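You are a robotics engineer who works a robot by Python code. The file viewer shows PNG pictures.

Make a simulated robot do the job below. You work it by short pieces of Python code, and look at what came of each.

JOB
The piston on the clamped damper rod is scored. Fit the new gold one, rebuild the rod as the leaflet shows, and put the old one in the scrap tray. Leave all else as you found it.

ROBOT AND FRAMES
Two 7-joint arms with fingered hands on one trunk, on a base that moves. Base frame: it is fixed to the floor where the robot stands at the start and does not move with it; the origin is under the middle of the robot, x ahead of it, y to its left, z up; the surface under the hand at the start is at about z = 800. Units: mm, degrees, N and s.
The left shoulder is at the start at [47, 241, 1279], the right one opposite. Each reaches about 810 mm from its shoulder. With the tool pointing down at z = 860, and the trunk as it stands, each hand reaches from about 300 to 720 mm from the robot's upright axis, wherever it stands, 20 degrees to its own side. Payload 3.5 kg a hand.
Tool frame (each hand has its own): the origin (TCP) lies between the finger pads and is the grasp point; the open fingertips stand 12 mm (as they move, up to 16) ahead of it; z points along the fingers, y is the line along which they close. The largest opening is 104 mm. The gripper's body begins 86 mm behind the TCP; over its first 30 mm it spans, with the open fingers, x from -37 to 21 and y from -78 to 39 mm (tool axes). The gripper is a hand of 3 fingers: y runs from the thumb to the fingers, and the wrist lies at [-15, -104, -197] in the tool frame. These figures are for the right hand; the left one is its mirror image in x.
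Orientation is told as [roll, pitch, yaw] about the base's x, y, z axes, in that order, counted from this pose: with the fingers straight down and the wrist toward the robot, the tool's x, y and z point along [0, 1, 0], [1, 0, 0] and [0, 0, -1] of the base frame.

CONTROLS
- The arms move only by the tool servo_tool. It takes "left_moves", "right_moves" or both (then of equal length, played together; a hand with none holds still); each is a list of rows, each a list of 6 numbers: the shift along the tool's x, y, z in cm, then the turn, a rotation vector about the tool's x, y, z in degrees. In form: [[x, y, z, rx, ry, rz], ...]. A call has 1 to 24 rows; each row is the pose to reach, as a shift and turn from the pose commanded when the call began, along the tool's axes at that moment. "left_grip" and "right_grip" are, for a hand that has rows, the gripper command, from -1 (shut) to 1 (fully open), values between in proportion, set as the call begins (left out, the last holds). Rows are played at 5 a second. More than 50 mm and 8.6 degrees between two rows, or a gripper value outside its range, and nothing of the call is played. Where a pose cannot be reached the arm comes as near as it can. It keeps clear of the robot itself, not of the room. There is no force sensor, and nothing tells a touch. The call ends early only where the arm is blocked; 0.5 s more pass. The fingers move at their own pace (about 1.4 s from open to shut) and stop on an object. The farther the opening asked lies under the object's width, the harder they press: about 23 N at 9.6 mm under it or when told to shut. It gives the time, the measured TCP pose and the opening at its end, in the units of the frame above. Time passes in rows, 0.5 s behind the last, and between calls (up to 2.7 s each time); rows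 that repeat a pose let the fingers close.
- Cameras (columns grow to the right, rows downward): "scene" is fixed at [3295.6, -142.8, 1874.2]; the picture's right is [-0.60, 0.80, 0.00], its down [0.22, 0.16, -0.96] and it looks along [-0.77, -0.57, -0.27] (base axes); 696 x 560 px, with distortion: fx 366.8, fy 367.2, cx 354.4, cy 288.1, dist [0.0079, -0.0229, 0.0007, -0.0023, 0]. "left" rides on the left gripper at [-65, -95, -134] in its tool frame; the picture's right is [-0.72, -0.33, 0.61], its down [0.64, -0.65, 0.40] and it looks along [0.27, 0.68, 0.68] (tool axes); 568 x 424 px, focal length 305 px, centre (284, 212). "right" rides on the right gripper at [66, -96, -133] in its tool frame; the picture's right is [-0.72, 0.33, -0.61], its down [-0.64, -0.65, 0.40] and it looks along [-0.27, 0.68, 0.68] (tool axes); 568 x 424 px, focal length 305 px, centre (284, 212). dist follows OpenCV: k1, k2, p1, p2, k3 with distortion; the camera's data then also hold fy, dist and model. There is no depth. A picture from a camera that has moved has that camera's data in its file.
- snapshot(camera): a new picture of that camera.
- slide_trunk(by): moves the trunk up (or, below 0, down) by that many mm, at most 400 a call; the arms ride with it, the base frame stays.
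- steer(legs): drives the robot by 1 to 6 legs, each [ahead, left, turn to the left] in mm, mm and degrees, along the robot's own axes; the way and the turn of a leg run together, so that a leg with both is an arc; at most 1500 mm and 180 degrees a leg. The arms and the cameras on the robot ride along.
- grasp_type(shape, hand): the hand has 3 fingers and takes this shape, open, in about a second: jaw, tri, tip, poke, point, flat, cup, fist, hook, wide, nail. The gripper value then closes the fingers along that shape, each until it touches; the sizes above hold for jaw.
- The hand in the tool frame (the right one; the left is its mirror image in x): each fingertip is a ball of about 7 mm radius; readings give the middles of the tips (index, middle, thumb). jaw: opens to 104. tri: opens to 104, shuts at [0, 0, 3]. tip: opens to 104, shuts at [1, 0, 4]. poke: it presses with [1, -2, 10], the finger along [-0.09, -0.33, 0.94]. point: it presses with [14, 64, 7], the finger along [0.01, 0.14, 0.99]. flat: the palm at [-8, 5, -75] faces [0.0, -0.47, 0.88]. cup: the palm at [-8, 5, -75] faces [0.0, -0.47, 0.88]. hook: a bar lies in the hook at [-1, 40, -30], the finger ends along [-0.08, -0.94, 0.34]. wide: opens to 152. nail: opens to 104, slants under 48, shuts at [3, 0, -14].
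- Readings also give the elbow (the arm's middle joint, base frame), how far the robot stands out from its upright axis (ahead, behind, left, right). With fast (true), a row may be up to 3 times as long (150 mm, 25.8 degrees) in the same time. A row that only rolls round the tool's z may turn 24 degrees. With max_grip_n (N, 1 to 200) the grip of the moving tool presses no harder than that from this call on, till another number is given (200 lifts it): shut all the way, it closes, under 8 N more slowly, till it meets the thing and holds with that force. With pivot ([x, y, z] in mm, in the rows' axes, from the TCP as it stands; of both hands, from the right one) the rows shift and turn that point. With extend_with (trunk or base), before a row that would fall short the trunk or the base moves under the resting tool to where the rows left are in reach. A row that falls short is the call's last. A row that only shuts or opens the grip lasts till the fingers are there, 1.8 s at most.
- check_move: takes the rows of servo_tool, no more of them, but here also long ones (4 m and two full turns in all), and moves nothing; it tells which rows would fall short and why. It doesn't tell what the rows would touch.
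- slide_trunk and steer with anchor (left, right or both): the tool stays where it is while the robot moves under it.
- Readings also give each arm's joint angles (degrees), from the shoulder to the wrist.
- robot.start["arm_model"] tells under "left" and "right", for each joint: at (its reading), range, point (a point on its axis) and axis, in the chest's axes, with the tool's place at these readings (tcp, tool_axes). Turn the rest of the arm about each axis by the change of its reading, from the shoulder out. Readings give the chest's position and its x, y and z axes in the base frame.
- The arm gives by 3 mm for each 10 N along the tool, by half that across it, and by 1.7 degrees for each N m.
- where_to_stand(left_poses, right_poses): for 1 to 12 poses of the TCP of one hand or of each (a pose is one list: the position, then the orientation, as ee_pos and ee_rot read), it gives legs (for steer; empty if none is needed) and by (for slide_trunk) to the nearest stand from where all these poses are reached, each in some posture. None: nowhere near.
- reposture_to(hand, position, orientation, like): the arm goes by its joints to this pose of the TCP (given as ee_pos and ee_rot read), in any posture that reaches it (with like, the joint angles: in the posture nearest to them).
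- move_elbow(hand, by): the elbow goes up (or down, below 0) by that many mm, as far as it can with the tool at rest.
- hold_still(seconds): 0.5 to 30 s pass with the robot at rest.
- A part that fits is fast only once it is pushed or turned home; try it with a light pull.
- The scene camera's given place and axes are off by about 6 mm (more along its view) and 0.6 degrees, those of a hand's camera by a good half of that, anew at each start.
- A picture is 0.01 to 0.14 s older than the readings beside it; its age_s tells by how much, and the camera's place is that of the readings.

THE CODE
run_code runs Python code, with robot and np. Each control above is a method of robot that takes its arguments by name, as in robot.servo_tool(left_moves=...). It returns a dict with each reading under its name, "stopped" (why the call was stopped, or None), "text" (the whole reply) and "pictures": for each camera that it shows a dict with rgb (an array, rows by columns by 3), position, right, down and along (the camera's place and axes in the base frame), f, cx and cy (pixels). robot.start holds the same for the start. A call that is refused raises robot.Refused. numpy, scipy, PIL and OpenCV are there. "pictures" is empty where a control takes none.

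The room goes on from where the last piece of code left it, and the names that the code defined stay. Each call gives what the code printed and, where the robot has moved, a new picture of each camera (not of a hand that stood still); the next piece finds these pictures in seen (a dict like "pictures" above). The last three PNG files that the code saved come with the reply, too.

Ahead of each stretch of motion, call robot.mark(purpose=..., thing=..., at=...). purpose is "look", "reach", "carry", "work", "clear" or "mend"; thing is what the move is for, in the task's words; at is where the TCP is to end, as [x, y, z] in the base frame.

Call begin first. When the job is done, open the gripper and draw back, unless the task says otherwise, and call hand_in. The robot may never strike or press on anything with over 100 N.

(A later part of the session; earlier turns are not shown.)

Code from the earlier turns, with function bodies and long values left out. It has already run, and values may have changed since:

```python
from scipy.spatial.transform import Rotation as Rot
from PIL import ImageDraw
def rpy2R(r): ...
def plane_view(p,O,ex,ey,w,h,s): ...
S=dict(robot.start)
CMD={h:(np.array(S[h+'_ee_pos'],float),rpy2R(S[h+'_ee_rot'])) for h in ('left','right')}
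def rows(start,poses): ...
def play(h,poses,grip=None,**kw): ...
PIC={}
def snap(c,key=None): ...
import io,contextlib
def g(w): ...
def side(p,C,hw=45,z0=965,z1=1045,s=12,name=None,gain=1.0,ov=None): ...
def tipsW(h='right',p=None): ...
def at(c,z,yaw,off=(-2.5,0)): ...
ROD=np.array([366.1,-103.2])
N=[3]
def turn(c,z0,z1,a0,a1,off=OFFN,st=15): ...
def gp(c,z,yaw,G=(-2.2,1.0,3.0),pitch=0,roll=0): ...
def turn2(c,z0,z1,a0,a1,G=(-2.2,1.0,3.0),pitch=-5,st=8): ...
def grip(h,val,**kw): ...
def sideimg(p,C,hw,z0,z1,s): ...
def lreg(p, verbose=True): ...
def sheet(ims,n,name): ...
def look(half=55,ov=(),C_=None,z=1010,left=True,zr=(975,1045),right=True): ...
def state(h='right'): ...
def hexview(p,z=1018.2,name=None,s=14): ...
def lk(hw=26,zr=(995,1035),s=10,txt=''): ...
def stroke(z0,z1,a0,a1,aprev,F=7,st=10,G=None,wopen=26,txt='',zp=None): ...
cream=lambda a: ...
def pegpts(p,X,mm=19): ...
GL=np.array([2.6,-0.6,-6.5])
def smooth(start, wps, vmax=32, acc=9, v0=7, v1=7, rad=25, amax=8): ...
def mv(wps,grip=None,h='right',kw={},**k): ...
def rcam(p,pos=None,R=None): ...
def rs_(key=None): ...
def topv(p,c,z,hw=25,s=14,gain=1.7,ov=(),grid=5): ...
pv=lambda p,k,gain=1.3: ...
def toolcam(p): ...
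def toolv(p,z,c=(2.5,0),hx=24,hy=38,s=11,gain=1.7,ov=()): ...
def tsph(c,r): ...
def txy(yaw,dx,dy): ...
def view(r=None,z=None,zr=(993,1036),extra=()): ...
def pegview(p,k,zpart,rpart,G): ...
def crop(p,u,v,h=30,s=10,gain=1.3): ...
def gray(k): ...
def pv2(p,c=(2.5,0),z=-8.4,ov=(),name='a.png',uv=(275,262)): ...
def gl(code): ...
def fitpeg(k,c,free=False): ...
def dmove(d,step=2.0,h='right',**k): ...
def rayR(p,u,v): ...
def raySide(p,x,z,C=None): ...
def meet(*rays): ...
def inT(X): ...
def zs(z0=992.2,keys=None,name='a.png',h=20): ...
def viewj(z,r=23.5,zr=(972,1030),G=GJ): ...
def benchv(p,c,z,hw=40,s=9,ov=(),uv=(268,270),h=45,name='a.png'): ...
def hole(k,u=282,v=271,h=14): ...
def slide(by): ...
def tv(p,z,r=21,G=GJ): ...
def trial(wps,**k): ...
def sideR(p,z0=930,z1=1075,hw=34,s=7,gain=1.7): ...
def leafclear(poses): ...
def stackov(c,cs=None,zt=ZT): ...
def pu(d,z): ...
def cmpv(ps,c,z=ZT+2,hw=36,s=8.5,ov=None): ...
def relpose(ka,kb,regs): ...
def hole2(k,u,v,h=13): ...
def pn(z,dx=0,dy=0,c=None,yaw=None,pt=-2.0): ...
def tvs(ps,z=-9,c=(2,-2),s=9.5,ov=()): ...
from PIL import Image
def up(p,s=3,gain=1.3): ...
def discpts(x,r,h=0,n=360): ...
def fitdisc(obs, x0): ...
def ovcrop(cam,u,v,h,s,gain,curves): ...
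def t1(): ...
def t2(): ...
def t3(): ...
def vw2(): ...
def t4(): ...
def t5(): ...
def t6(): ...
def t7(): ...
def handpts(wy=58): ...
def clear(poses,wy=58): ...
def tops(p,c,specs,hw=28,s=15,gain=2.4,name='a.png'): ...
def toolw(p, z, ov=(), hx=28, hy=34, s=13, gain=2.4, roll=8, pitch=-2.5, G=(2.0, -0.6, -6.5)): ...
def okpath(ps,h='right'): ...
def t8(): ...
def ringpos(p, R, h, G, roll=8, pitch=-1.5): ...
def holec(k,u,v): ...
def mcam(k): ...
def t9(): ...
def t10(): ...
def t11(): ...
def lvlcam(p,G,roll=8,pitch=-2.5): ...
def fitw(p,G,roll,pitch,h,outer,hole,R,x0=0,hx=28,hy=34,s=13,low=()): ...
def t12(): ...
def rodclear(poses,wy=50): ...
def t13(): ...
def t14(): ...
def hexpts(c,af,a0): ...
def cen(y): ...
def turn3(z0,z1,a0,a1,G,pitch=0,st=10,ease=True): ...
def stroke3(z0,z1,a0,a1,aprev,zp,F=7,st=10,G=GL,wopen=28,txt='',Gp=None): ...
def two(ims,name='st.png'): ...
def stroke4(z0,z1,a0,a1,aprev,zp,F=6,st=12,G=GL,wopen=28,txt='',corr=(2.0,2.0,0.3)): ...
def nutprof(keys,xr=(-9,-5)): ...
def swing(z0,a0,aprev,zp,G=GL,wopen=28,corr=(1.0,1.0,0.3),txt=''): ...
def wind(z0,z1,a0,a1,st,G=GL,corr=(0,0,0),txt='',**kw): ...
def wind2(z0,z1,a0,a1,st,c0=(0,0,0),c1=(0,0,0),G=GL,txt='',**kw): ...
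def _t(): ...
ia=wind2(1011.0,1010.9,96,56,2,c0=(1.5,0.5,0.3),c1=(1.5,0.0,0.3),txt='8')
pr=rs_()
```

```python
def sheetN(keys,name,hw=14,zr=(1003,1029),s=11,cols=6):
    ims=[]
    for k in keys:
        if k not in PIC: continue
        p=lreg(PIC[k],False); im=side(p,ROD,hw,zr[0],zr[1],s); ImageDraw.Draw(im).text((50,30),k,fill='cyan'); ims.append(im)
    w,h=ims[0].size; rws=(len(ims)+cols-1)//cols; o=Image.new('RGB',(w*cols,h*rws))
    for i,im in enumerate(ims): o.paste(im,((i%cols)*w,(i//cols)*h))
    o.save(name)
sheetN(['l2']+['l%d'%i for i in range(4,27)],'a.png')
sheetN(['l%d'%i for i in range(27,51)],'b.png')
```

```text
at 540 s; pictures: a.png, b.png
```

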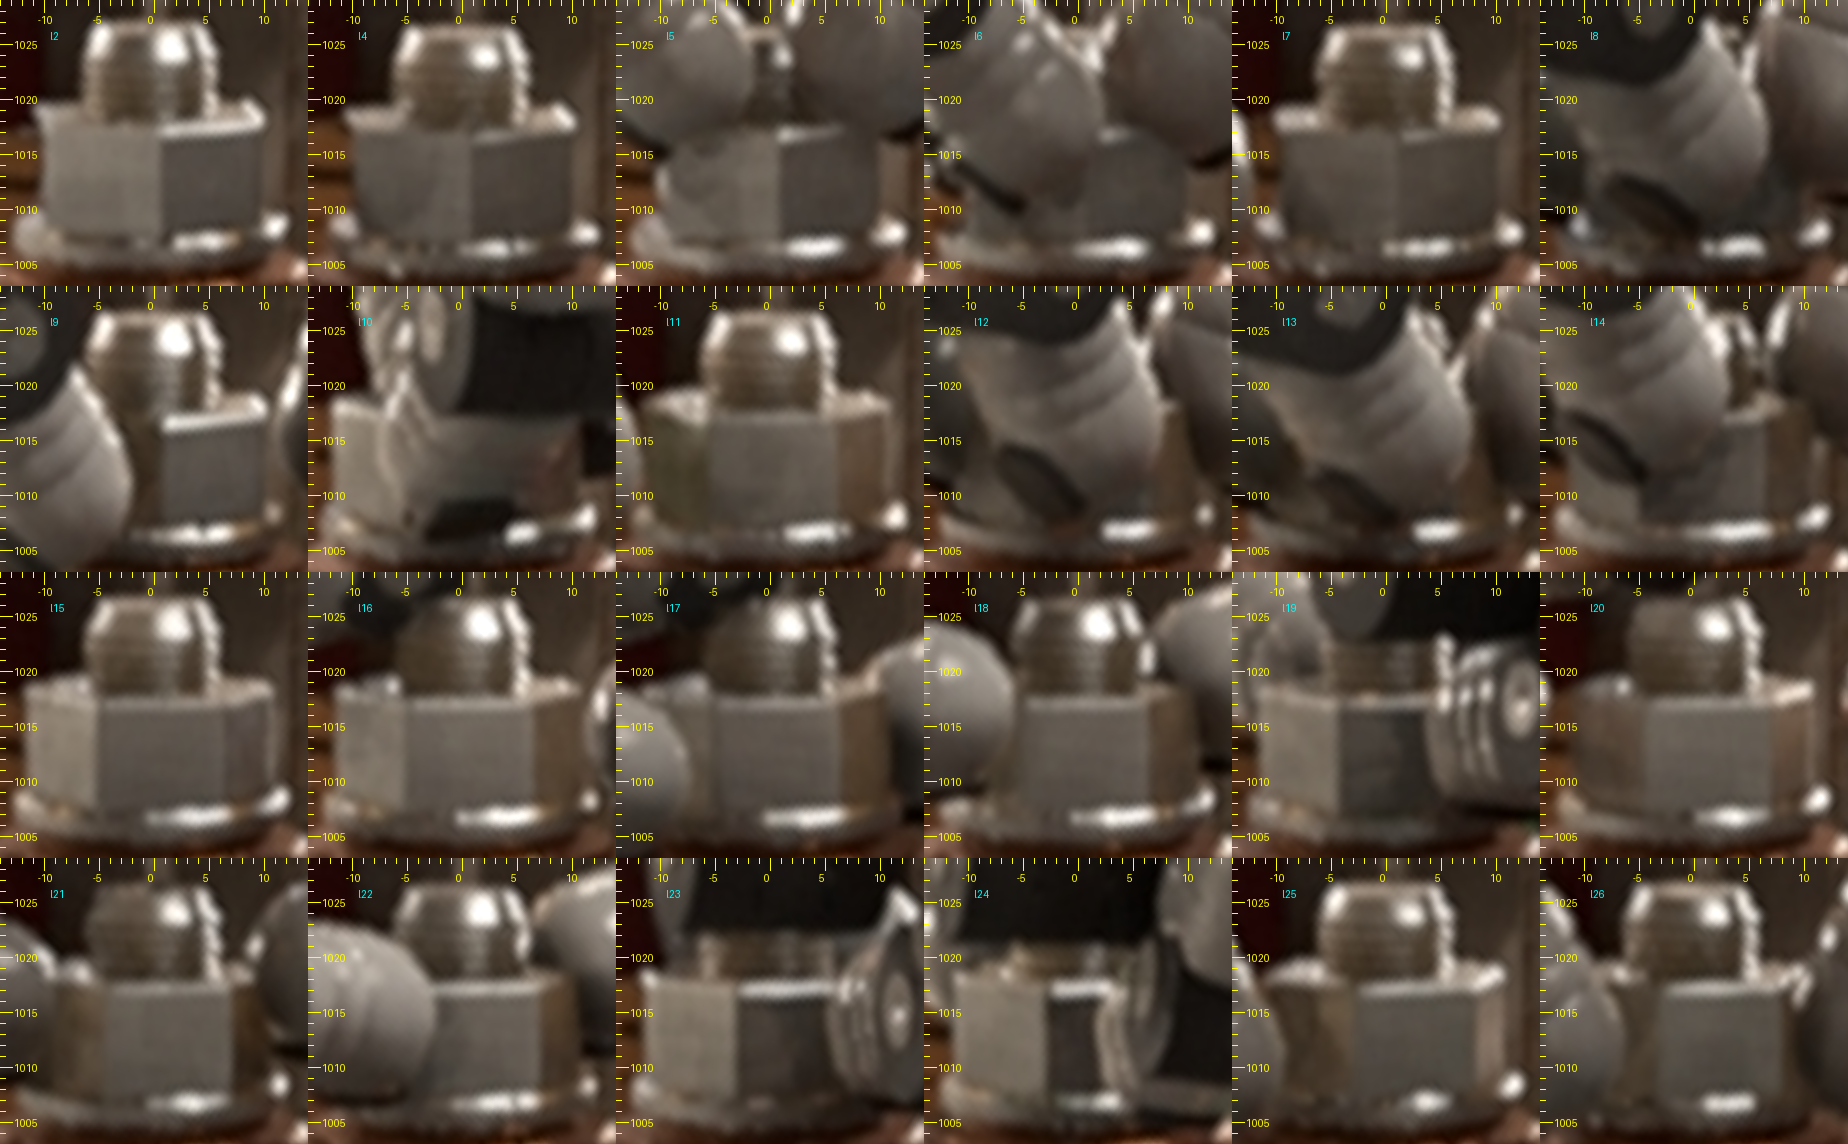

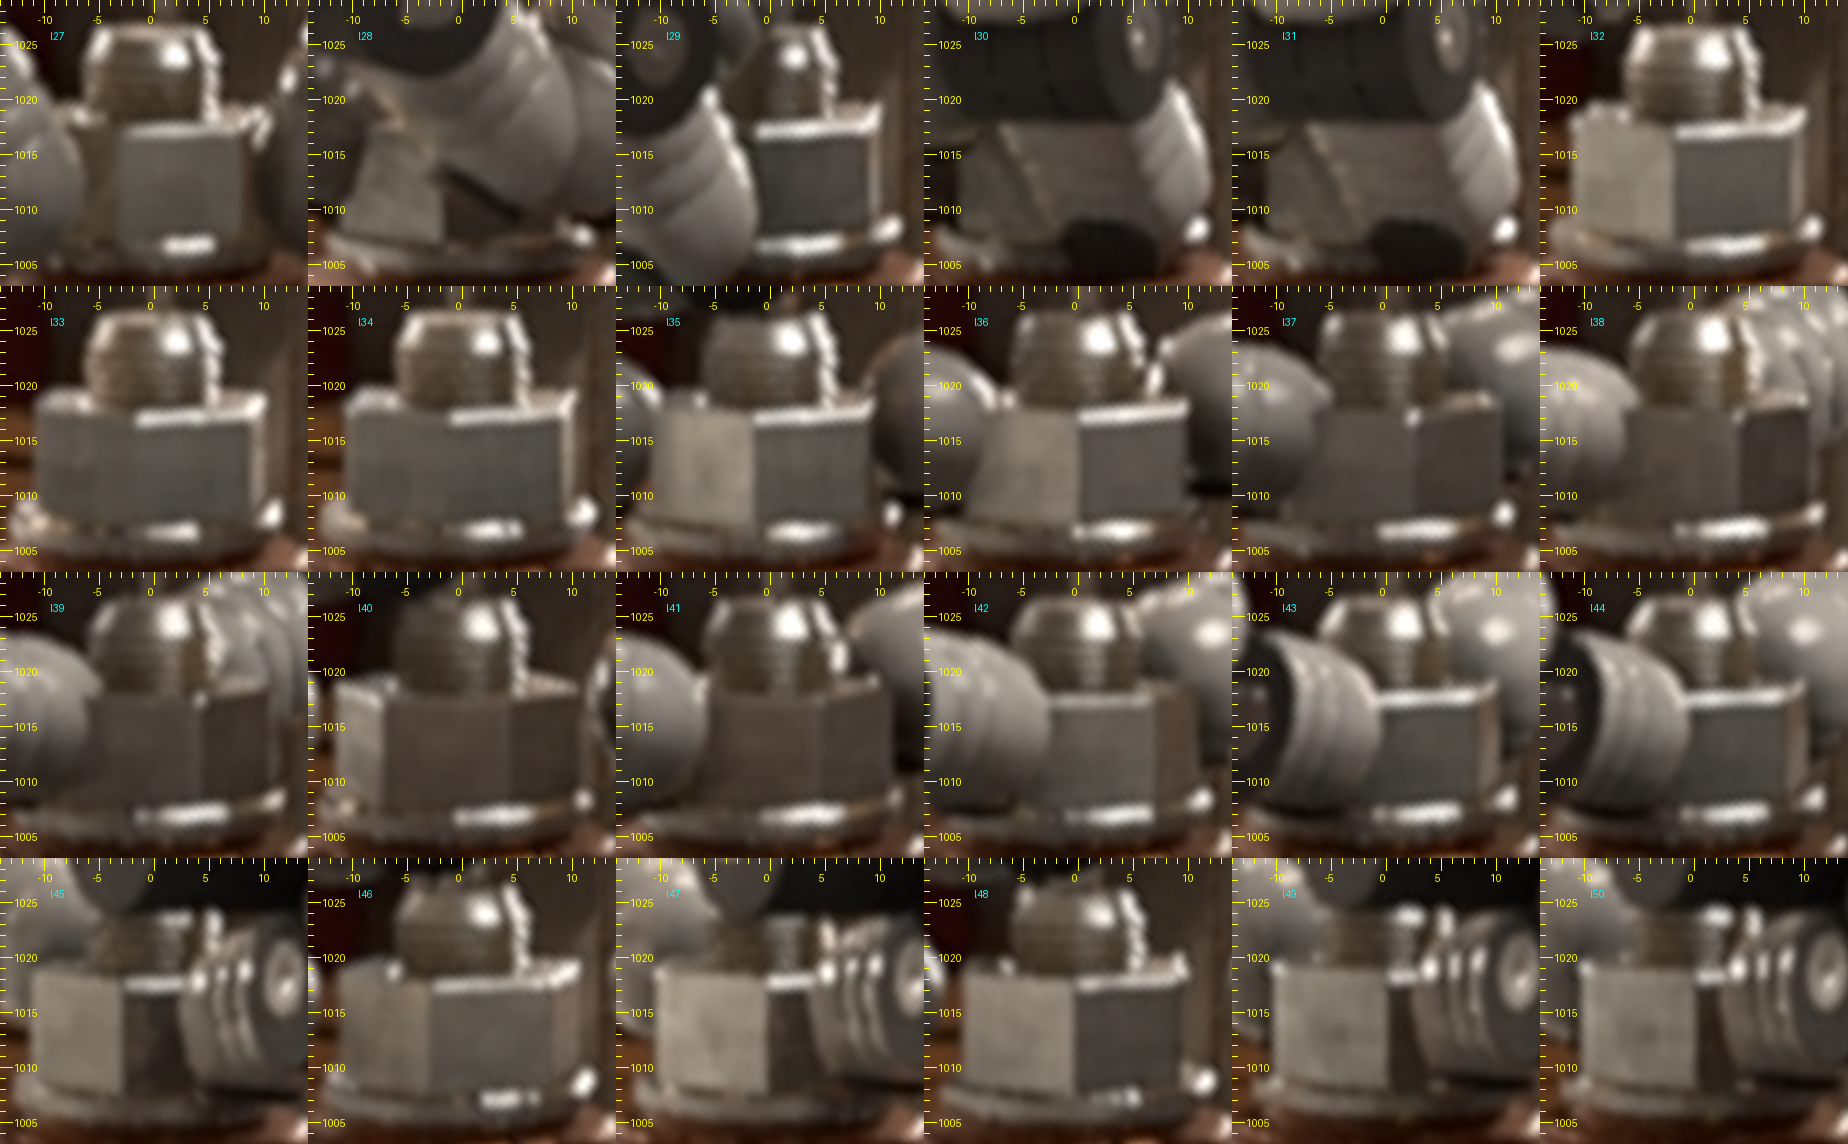

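```python
def _t():
    ims=[]
    for k in ['l38','l39','l243']:
        p=lreg(PIC[k],True); print(k,np.round(p['position'],2)); im=side(p,ROD,15,1002,1028,20); ImageDraw.Draw(im).text((60,40),k,fill='white'); ims.append(im)
    two(ims,'cmp.png')
    def cen_(k,x,z,r=1.4):
        p=lreg(PIC[k],False); a=sideimg(p,ROD,15,1002,1028,20).astype('f4').mean(2)
        X=(np.arange(a.shape[1])+.5)/20-15; Z=1028-(np.arange(a.shape[0])+.5)/20; X,Z=np.meshgrid(X,Z)
        for it in range(4):
            m=((X-x)**2+(Z-z)**2)<r*r; v=a[m]; w=np.clip(v-(v.min()+0.6*(v.max()-v.min())),0,None); x=(X[m]*w).sum()/w.sum(); z=(Z[m]*w).sum()/w.sum()
        return np.round([x,z],2)
    for k in ['l37','l38','l39','l243']:
        print(k,'corner',cen_(k,4 if k!='l37' else 2.4,1017.3),'rc',cen_(k,9.8,1018.6),'rod',cen_(k,2,1024,2.5),'washer',cen_(k,4,1007,3),'w2',cen_(k,11.3,1008.5,2))
_t()
```

```text
left reg 0.67 0.17 0.96
l38 [ 287.4   101.81 1043.1 ]
   left reg 0.67 0.17 0.96
l39 [ 287.4   101.81 1043.1 ]
   left reg 0.33 0.0 0.95
l243 [ 287.09  101.69 1043.26]
l37 corner [   2.44 1017.08] rc [   8.9  1018.67] rod [   1.65 1024.35] washer [   3.7  1006.86] w2 [  10.75 1008.32]
l38 corner [   4.  1017.2] rc [   9.11 1019.04] rod [   1.78 1024.52] washer [   3.81 1006.95] w2 [  10.99 1008.31]
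l39 corner [   4.21 1017.43] rc [   8.56 1019.17] rod [   1.81 1024.5 ] washer [   3.84 1007.  ] w2 [  10.92 1008.24]
l243 corner [   4.12 1017.3 ] rc [   9.57 1018.69] rod [   1.89 1024.38] washer [   4.09 1006.97] w2 [  11.51 1008.33]
at 540 s; pictures: cmp.png
```

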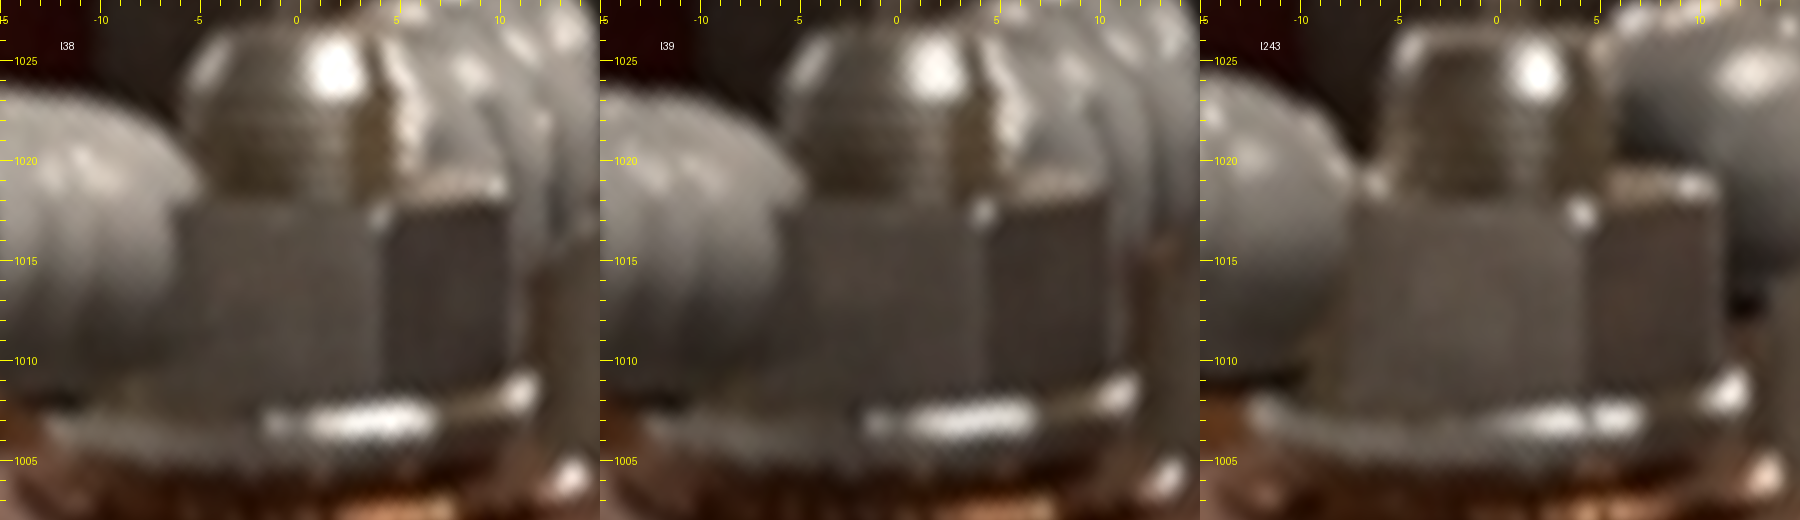

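```python
def _t():
    Rc=np.array([[-0.72,0.33,-0.61],[-0.64,-0.65,0.40],[-0.27,0.68,0.68]]).T
    u,s_,vt=np.linalg.svd(Rc); Rc=u@vt
    ks=[k for k in PIC if k.startswith('r')]
    for k in ks[:45]:
        p=PIC[k]; Rw=np.array([p['right'],p['down'],p['along']]).T; R=Rw@Rc.T
        tcp=np.array(p['position'])-R@np.array([66,-96,-133.])
        e=Rot.from_matrix(R@rpy2R([0,0,0]).T).as_euler('xyz',degrees=True)
        print(k,np.round(tcp,1),np.round(e,0))
    print([k for k in PIC if not k[0] in 'lr'])
_t()
import os,glob; print(sorted(glob.glob('*.png'))[:200])
```

```text
r1 [ 341.7 -261.8 1129.5] [-0. -1. 80.]
r0 [ 413.2 -389.9 1163.7] [ 0. -0.  0.]
r2 [ 362.6 -108.2 1058.4] [-0. -0. 45.]
r4 [ 367.  -100.9 1018.7] [ 0. -0. 27.]
r5 [ 365.9 -100.5 1026.8] [ 0. -0. 27.]
r6 [ 359.1 -104.7 1023.1] [ 0.  0. 27.]
r7 [ 365.  -101.6 1016.9] [ 0. -0. 27.]
r8 [ 365.1 -101.1 1020.8] [ 0. -0. 57.]
r9 [ 365.  -103.  1016.7] [ 0. -0. 57.]
r10 [ 365.3 -109.5 1020.3] [  0.  -5. 137.]
r11 [ 365.2 -103.  1016.9] [ 0. -4. 40.]
r12 [ 365.  -102.3 1022.4] [-0. -3. 53.]
r13 [ 362.4 -102.6 1019.7] [ 0. -3. 53.]
r14 [ 363.9 -102.4 1024.7] [ 0. -3. 53.]
r15 [ 369.9 -106.6 1022.5] [ 0. -0. 53.]
r16 [ 369.6 -103.1  999.3] [ 0. -0. 53.]
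r17 [ 369.4 -101.5 1000. ] [ 0. -0. 53.]
r18 [ 368.8 -102.8 1003.3] [ 0. -0. 53.]
r19 [ 365.9 -102.3 1002.9] [ -0.  -0. 143.]
r20 [ 368.2 -105.7 1003.4] [ 0. -0. 30.]
r21 [ 369.8 -105.4 1003.6] [ 0. -0. 30.]
r22 [ 370.4 -104.  1002.5] [-0. -1. 60.]
r23 [ 363.2 -101.6 1002.3] [  0.  -0. 130.]
r24 [ 367.6 -100.3 1002.6] [ -0.  -0. 130.]
r25 [ 365.4 -101.6 1015.1] [ 0. -3. 30.]
r26 [ 363.8 -103.  1016.2] [ 0. -3. 30.]
r31 [ 365.8 -101.8 1015. ] [ 0. -3. 66.]
r32 [ 363.9 -103.9 1041.1] [ 0. -0. 66.]
r33 [ 367.9 -104.4  984.8] [-0. -0. 40.]
r34 [ 365.2 -104.7  980.6] [-0.  1. 40.]
r39 [ 375.1 -106.9 1001.3] [ 0. -1. 66.]
r44 [ 371.4 -103.5 1004.1] [-0. -1. 80.]
r45 [ 368.  -100.1 1002.9] [ -0.  -0. 146.]
r50 [ 367.2 -100.2 1004.3] [ -0.  -1. 146.]
r51 [ 368.2 -103.7 1001.4] [ 0. -0. 86.]
r56 [ 365.1 -100.1 1005.7] [  -0.   -0. -180.]
r69 [ 365.4 -101.7 1011.2] [  -0.   -0. -180.]
r70 [ 367.  -105.5 1007.9] [-0. -0. 62.]
r71 [ 369.9 -105.1 1014. ] [-0.  0. 62.]
r72 [ 369.9 -105.1 1014. ] [-0.  0. 62.]
r73 [ 377.7 -218.5  841.4] [ 0.  0. 62.]
r74 [ 375.6 -217.7  822.9] [-0.  0. 62.]
r75 [ 377.6 -217.2  812.5] [-0.  0. 62.]
r76 [ 377.5 -217.1  812.7] [-0.  0. 62.]
r77 [ 367.5 -107.4 1008.4] [-0. -0. 24.]
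['s151']
['a.png', 'b.png', 'c.png', 'cmp.png', 'l.png', 'r.png', 's.png', 'st.png', 'st2.png', 'tp.png', 'v.png', 'v0.png', 'w0.png', 'w1.png', 'w2.png']
at 540 s; pictures: none, as the robot has not moved
```

```python
def leafv(p,s=3.0,gain=1.0):
    A=np.array([570,167,800.]); B=np.array([452,-243,800.]); ex=(B-A)/np.linalg.norm(B-A); nh=np.array([-ex[1],ex[0],0]); 
    if nh[0]<0: nh=-nh
    up=nh*np.sin(np.radians(20))+np.array([0,0,np.cos(np.radians(20))])
    O=A-ex*15+up*295
    a=plane_view(p,O,ex,-up,455,305,s)
    return Image.fromarray(np.clip(a*gain,0,255).astype('u1'))
def _t():
    A=np.array([570,167,800.]); B=np.array([452,-243,800.]); C=(A+B)/2+np.array([45,-13,130])
    sc=[]
    for k,p in PIC.items():
        if k[0] not in 'lr': continue
        v=C-np.array(p['position']); d=np.linalg.norm(v); c=v@np.array(p['along'])/d
        sc.append((round(c,2),round(d),k))
    sc.sort(reverse=True); print(sc[:40])
_t()
leafv(PIC['r1']).save('a.png'); leafv(PIC['l0']).save('b.png'); leafv(PIC['r0']).save('c.png')
```

```text
[(np.float64(1.0), 396, 'r113'), (np.float64(1.0), 394, 'r119'), (np.float64(1.0), 389, 'r120'), (np.float64(1.0), 383, 'r172'), (np.float64(1.0), 382, 'r87'), (np.float64(1.0), 382, 'r147'), (np.float64(1.0), 381, 'r159'), (np.float64(1.0), 380, 'r213'), (np.float64(1.0), 379, 'r194'), (np.float64(1.0), 377, 'r152'), (np.float64(0.99), 412, 'r2'), (np.float64(0.99), 387, 'r6'), (np.float64(0.99), 385, 'r11'), (np.float64(0.99), 384, 'r5'), (np.float64(0.99), 384, 'r182'), (np.float64(0.99), 384, 'r181'), (np.float64(0.99), 383, 'r26'), (np.float64(0.99), 382, 'r203'), (np.float64(0.99), 382, 'r148'), (np.float64(0.99), 381, 'r25'), (np.float64(0.99), 379, 'r7'), (np.float64(0.99), 379, 'r183'), (np.float64(0.99), 379, 'r173'), (np.float64(0.99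), 379, 'r149'), (np.float64(0.99), 378, 'r4'), (np.float64(0.99), 378, 'r204'), (np.float64(0.99), 377, 'r205'), (np.float64(0.99), 377, 'r195'), (np.float64(0.99), 377, 'r185'), (np.float64(0.99), 377, 'r127'), (np.float64(0.99), 377, 'r107'), (np.float64(0.99), 376, 'r86'), (np.float64(0.99), 376, 'r85'), (np.float64(0.99), 376, 'r214'), (np.float64(0.99), 376, 'r184'), (np.float64(0.99), 375, 'r215'), (np.float64(0.99), 375, 'r187'), (np.float64(0.99), 375, 'r186'), (np.float64(0.99), 375, 'r174'), (np.float64(0.99), 375, 'r151')]
at 540 s; pictures: a.png, b.png, c.png
```

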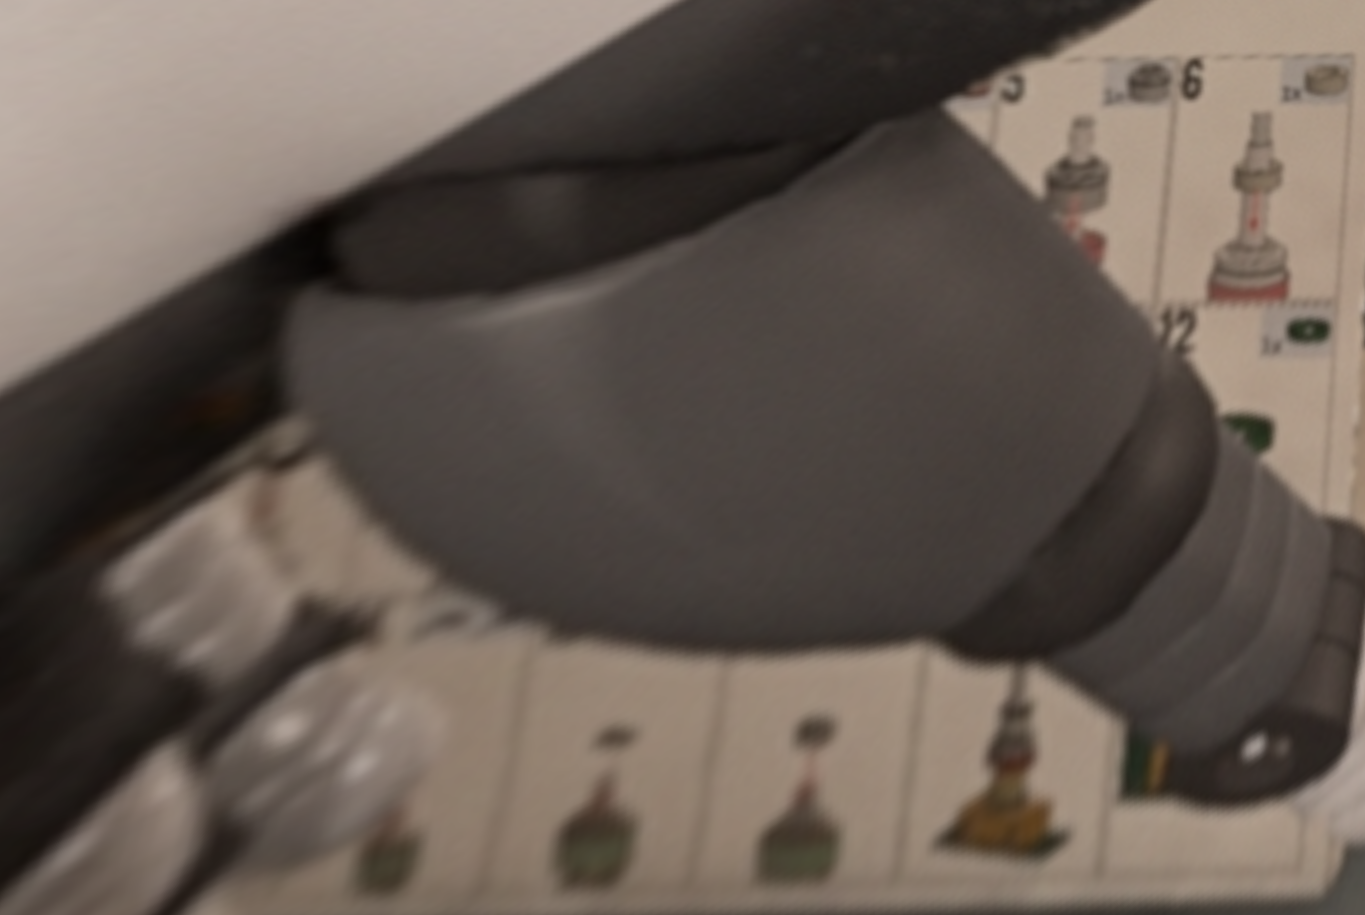

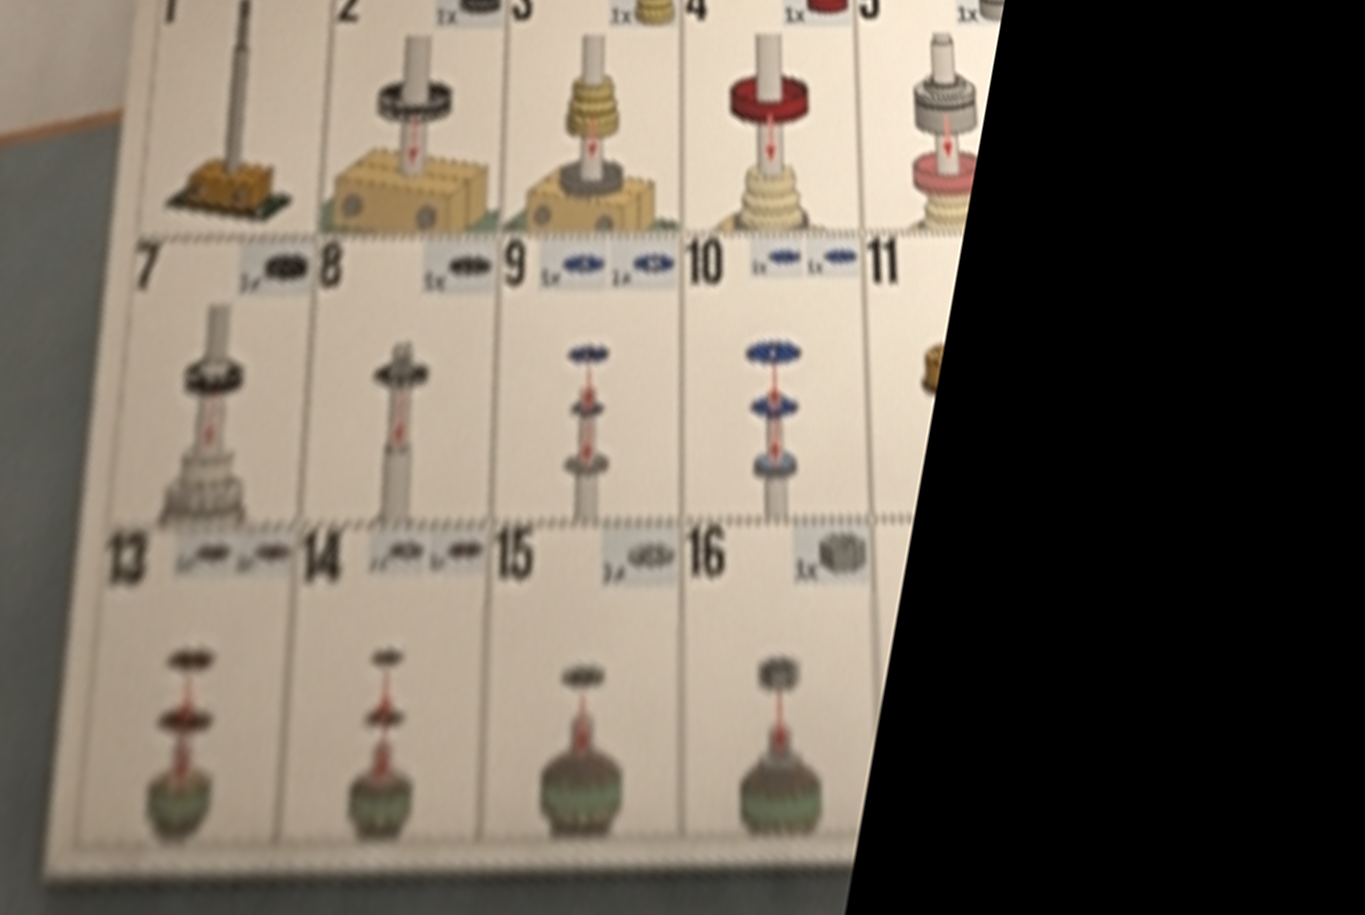

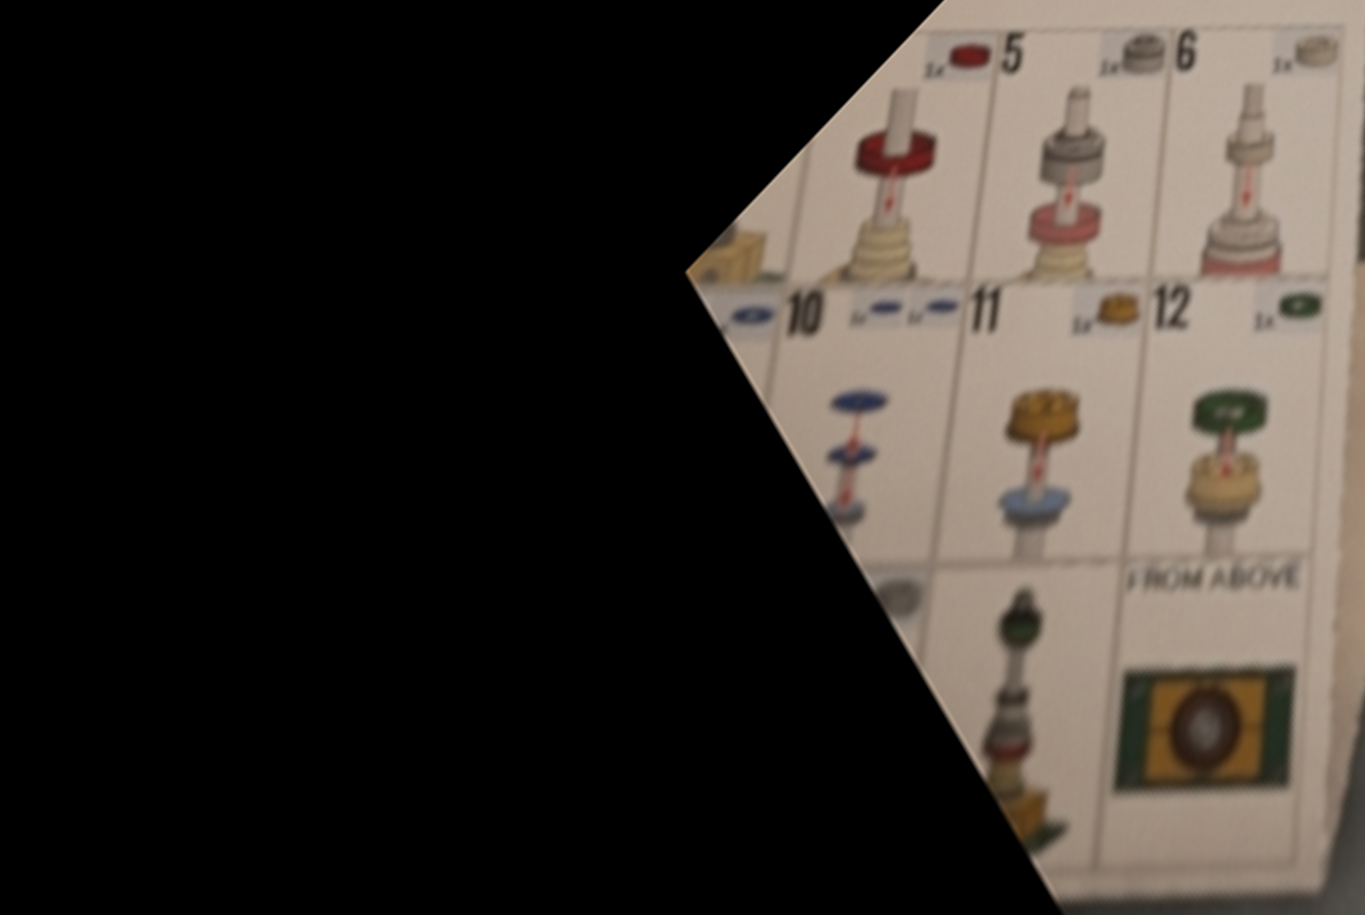

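```python
def pose3(z,a,pit,c=(0,0,0),G=GL):
    p_,o=gp(cen(a),z,a,G,pit); return (p_+np.array(c),rpy2R(o))
def tipinfo():
    T=tipsW('right'); d=T[0,:2]-T[2,:2]; d/=np.linalg.norm(d); nrm=np.array([-d[1],d[0]])
    vi=T[0,:2]-ROD; vt=T[2,:2]-ROD
    print('   t',S['clock'],'w',S['right_gripper_width'],'rot',S['right_ee_rot'],'err',np.round(np.array(S['right_ee_pos'])-CMD['right'][0],1),'| idx az %.1f r %.1f z %.1f | thumb az %.1f r %.1f z %.1f | lat %.1f'%(np.degrees(np.arctan2(vi[1],vi[0])),np.hypot(*vi),T[0,2],np.degrees(np.arctan2(-vt[1],-vt[0])),np.hypot(*vt),T[2,2],vi@nrm),S['right_fingertips'][0],S['right_fingertips'][2])
def seg(A,B,n,**kw):
    ps=[]
    for i in range(1,n+1):
        u=i/n; ps.append(pose3(A[0]+(B[0]-A[0])*u,A[1]+(B[1]-A[1])*u,A[2]+(B[2]-A[2])*u,np.array(A[3])+(np.array(B[3])-np.array(A[3]))*u))
    return ps
def qplay(ps,**kw):
    with contextlib.redirect_stdout(io.StringIO()): r=play('right',ps,**kw)
    if r['stopped']: print(r['text'])
    tipinfo(); return r
def nv(txt=''):
    N[0]+=1; p=lreg(snap('left','l%d'%N[0]),False); im=side(p,ROD,22,1000,1030,14); ImageDraw.Draw(im).text((60,40),txt+' l%d'%N[0],fill='white'); return im
A_=(1010.9,56,0,(1.5,0,0.3)); B_=(1009.5,39,-3.5,(0,0.3,0))
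qplay([CMD['right']]*3+seg(A_,B_,4),grip=g(27),max_grip_n=200); A_=B_
nv('open').save('st.png')
```

```text
t 542.3 w 27.0 rot [0.1, -3.6, 39.1] err [-1.6 -1.7 -0.2] | idx az 36.1 r 19.9 z 1018.0 | thumb az 41.4 r 23.7 z 1016.4 | lat -1.0 [1.6, 21.2, -13.9] [1.7, -22.3, -15.0]
at 542 s; pictures: scene, right, st.png
```

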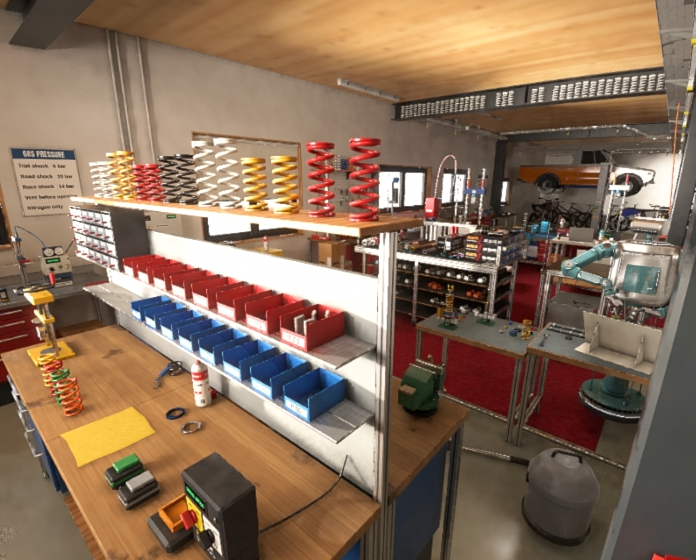

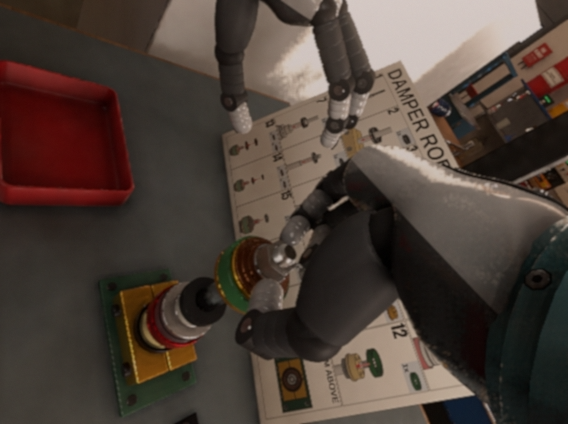

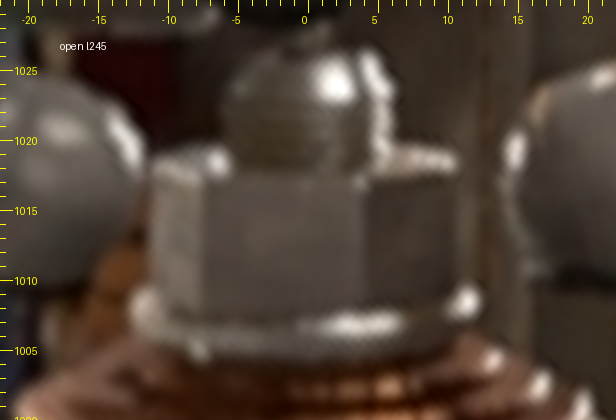

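```python
B_=(1008.3,39,-3.5,(0.6,1.6,0))
qplay(seg(A_,B_,2)+[pose3(*B_)]*3,grip=-1,max_grip_n=18); A_=B_
i1=nv('shut')
B_=(1008.3,15,-3.5,(0.3,0.8,0))
qplay(seg(A_,B_,16)); A_=B_
i2=nv('15')
two([i1,i2],'st.png')
```

```text
t 544.2 w 16.0 rot [0.0, -3.6, 39.1] err [-1.4 -2.2  0.1] | idx az 40.0 r 13.9 z 1016.3 | thumb az 39.1 r 17.9 z 1016.0 | lat 0.1 [2.7, 14.1, -13.5] [2.5, -17.7, -15.2]
   t 547.7 w 15.9 rot [0.3, -3.6, 15.8] err [-0.3  2.3  0.7] | idx az 28.6 r 18.0 z 1016.7 | thumb az 5.6 r 15.5 z 1016.8 | lat 3.3 [3.0, 15.8, -13.2] [1.8, -16.9, -15.4]
at 548 s; pictures: scene, right, st.png
```

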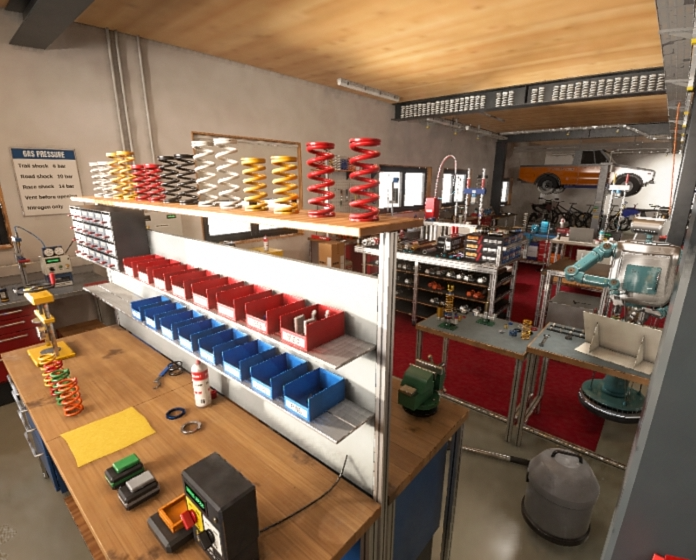

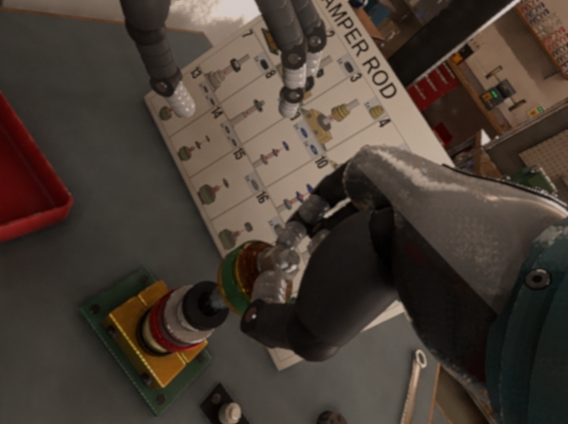

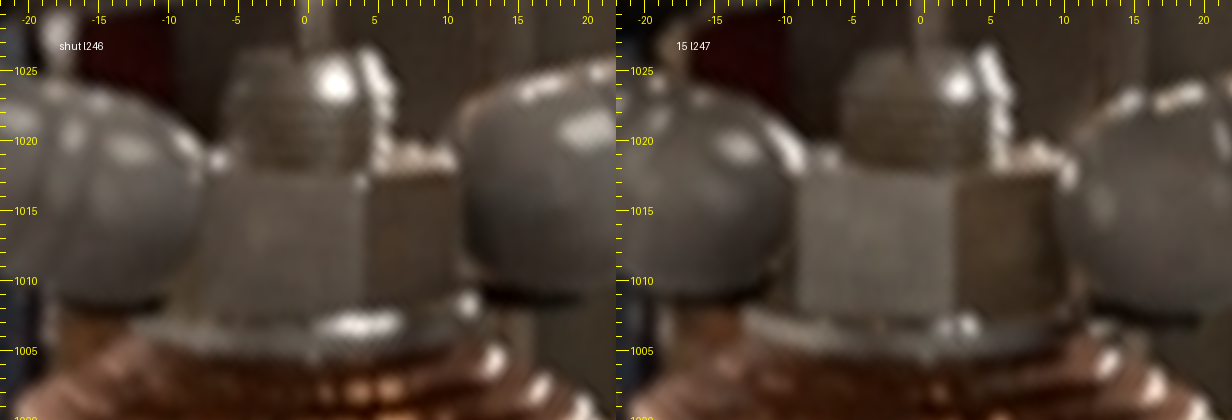

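```python
B_=(1008.0,0,-3.5,(0.3,-2.0,0))
qplay(seg(A_,B_,14)); A_=B_
i1=nv('0')
two([i2,i1],'st.png')
```

```text
t 550.7 w 16.1 rot [0.2, -3.6, 0.5] err [-0.6  0.9  1.3] | idx az 1.4 r 16.2 z 1017.0 | thumb az -3.4 r 16.9 z 1016.8 | lat 0.7 [3.0, 15.8, -13.2] [3.9, -17.2, -15.1]
at 551 s; pictures: scene, right, st.png
```

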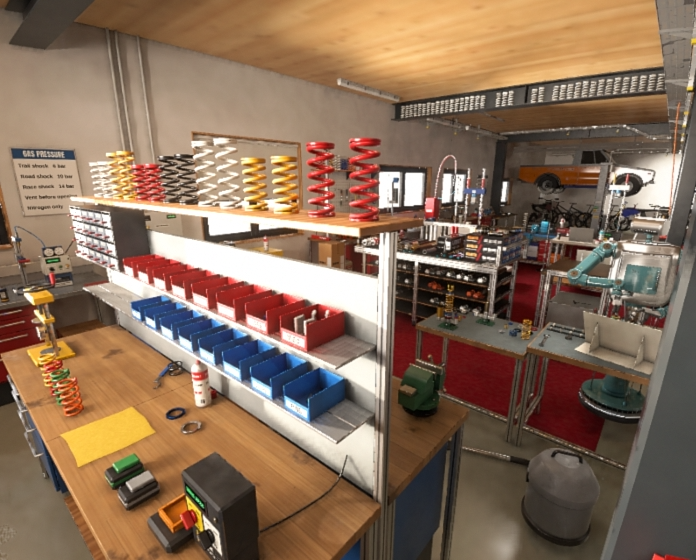

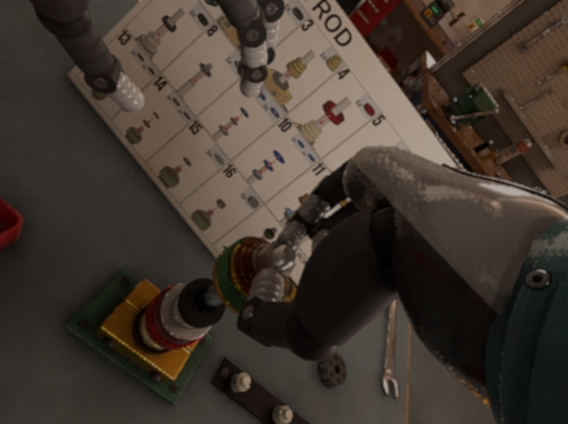

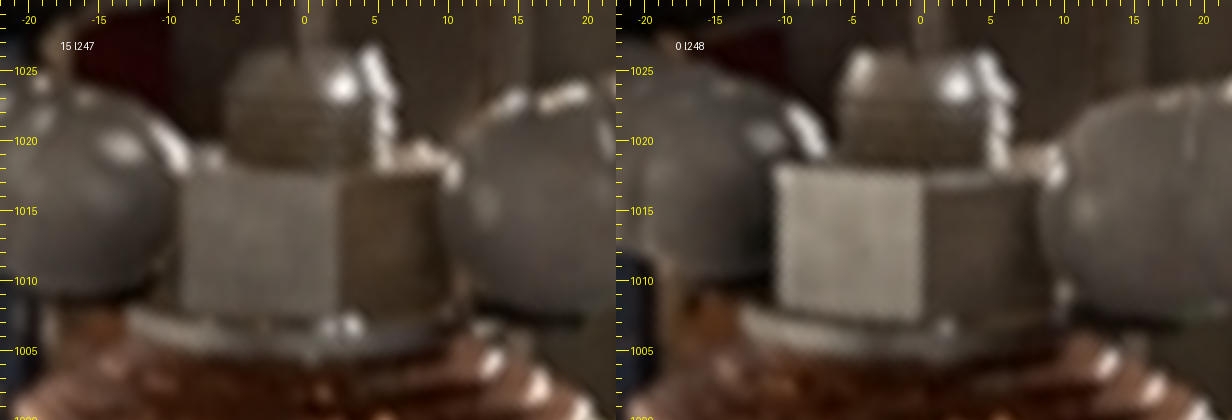

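```python
def _t():
    ps=seg(A_,(1008.0,-44,-3.5,(0.3,-1.5,0)),11)
    r=robot.check_move(right_moves=rows(CMD['right'],ps)); print(r['text'][:400])
_t()
B_=(1007.8,-20,-3.5,(0.3,-1.8,0))
qplay(seg(A_,B_,18)); A_=B_
i2=nv('-20')
two([i1,i2],'st.png'); print(S['right_joint angles'],S["right joints allow a turn about the tool's z of"])
```

```text
every row is in reach
right fingertips at the last pose, as now bent (base frame): [[377.0, -116.0, 1014.0], [354.0, -110.0, 1059.0], [354.0, -92.0, 1014.0]]
   t 554.5 w 15.0 rot [0.0, -3.8, -19.8] err [-2.  -1.4  0.3] | idx az -25.2 r 13.7 z 1016.2 | thumb az -11.2 r 16.5 z 1015.5 | lat -1.8 [3.8, 13.9, -13.7] [2.6, -16.0, -15.0]
[37.7, 28.0, -77.7, 120.8, 0.5, -105.3, 94.1] [10.0, -280.0]
at 555 s; pictures: scene, right, st.png
```

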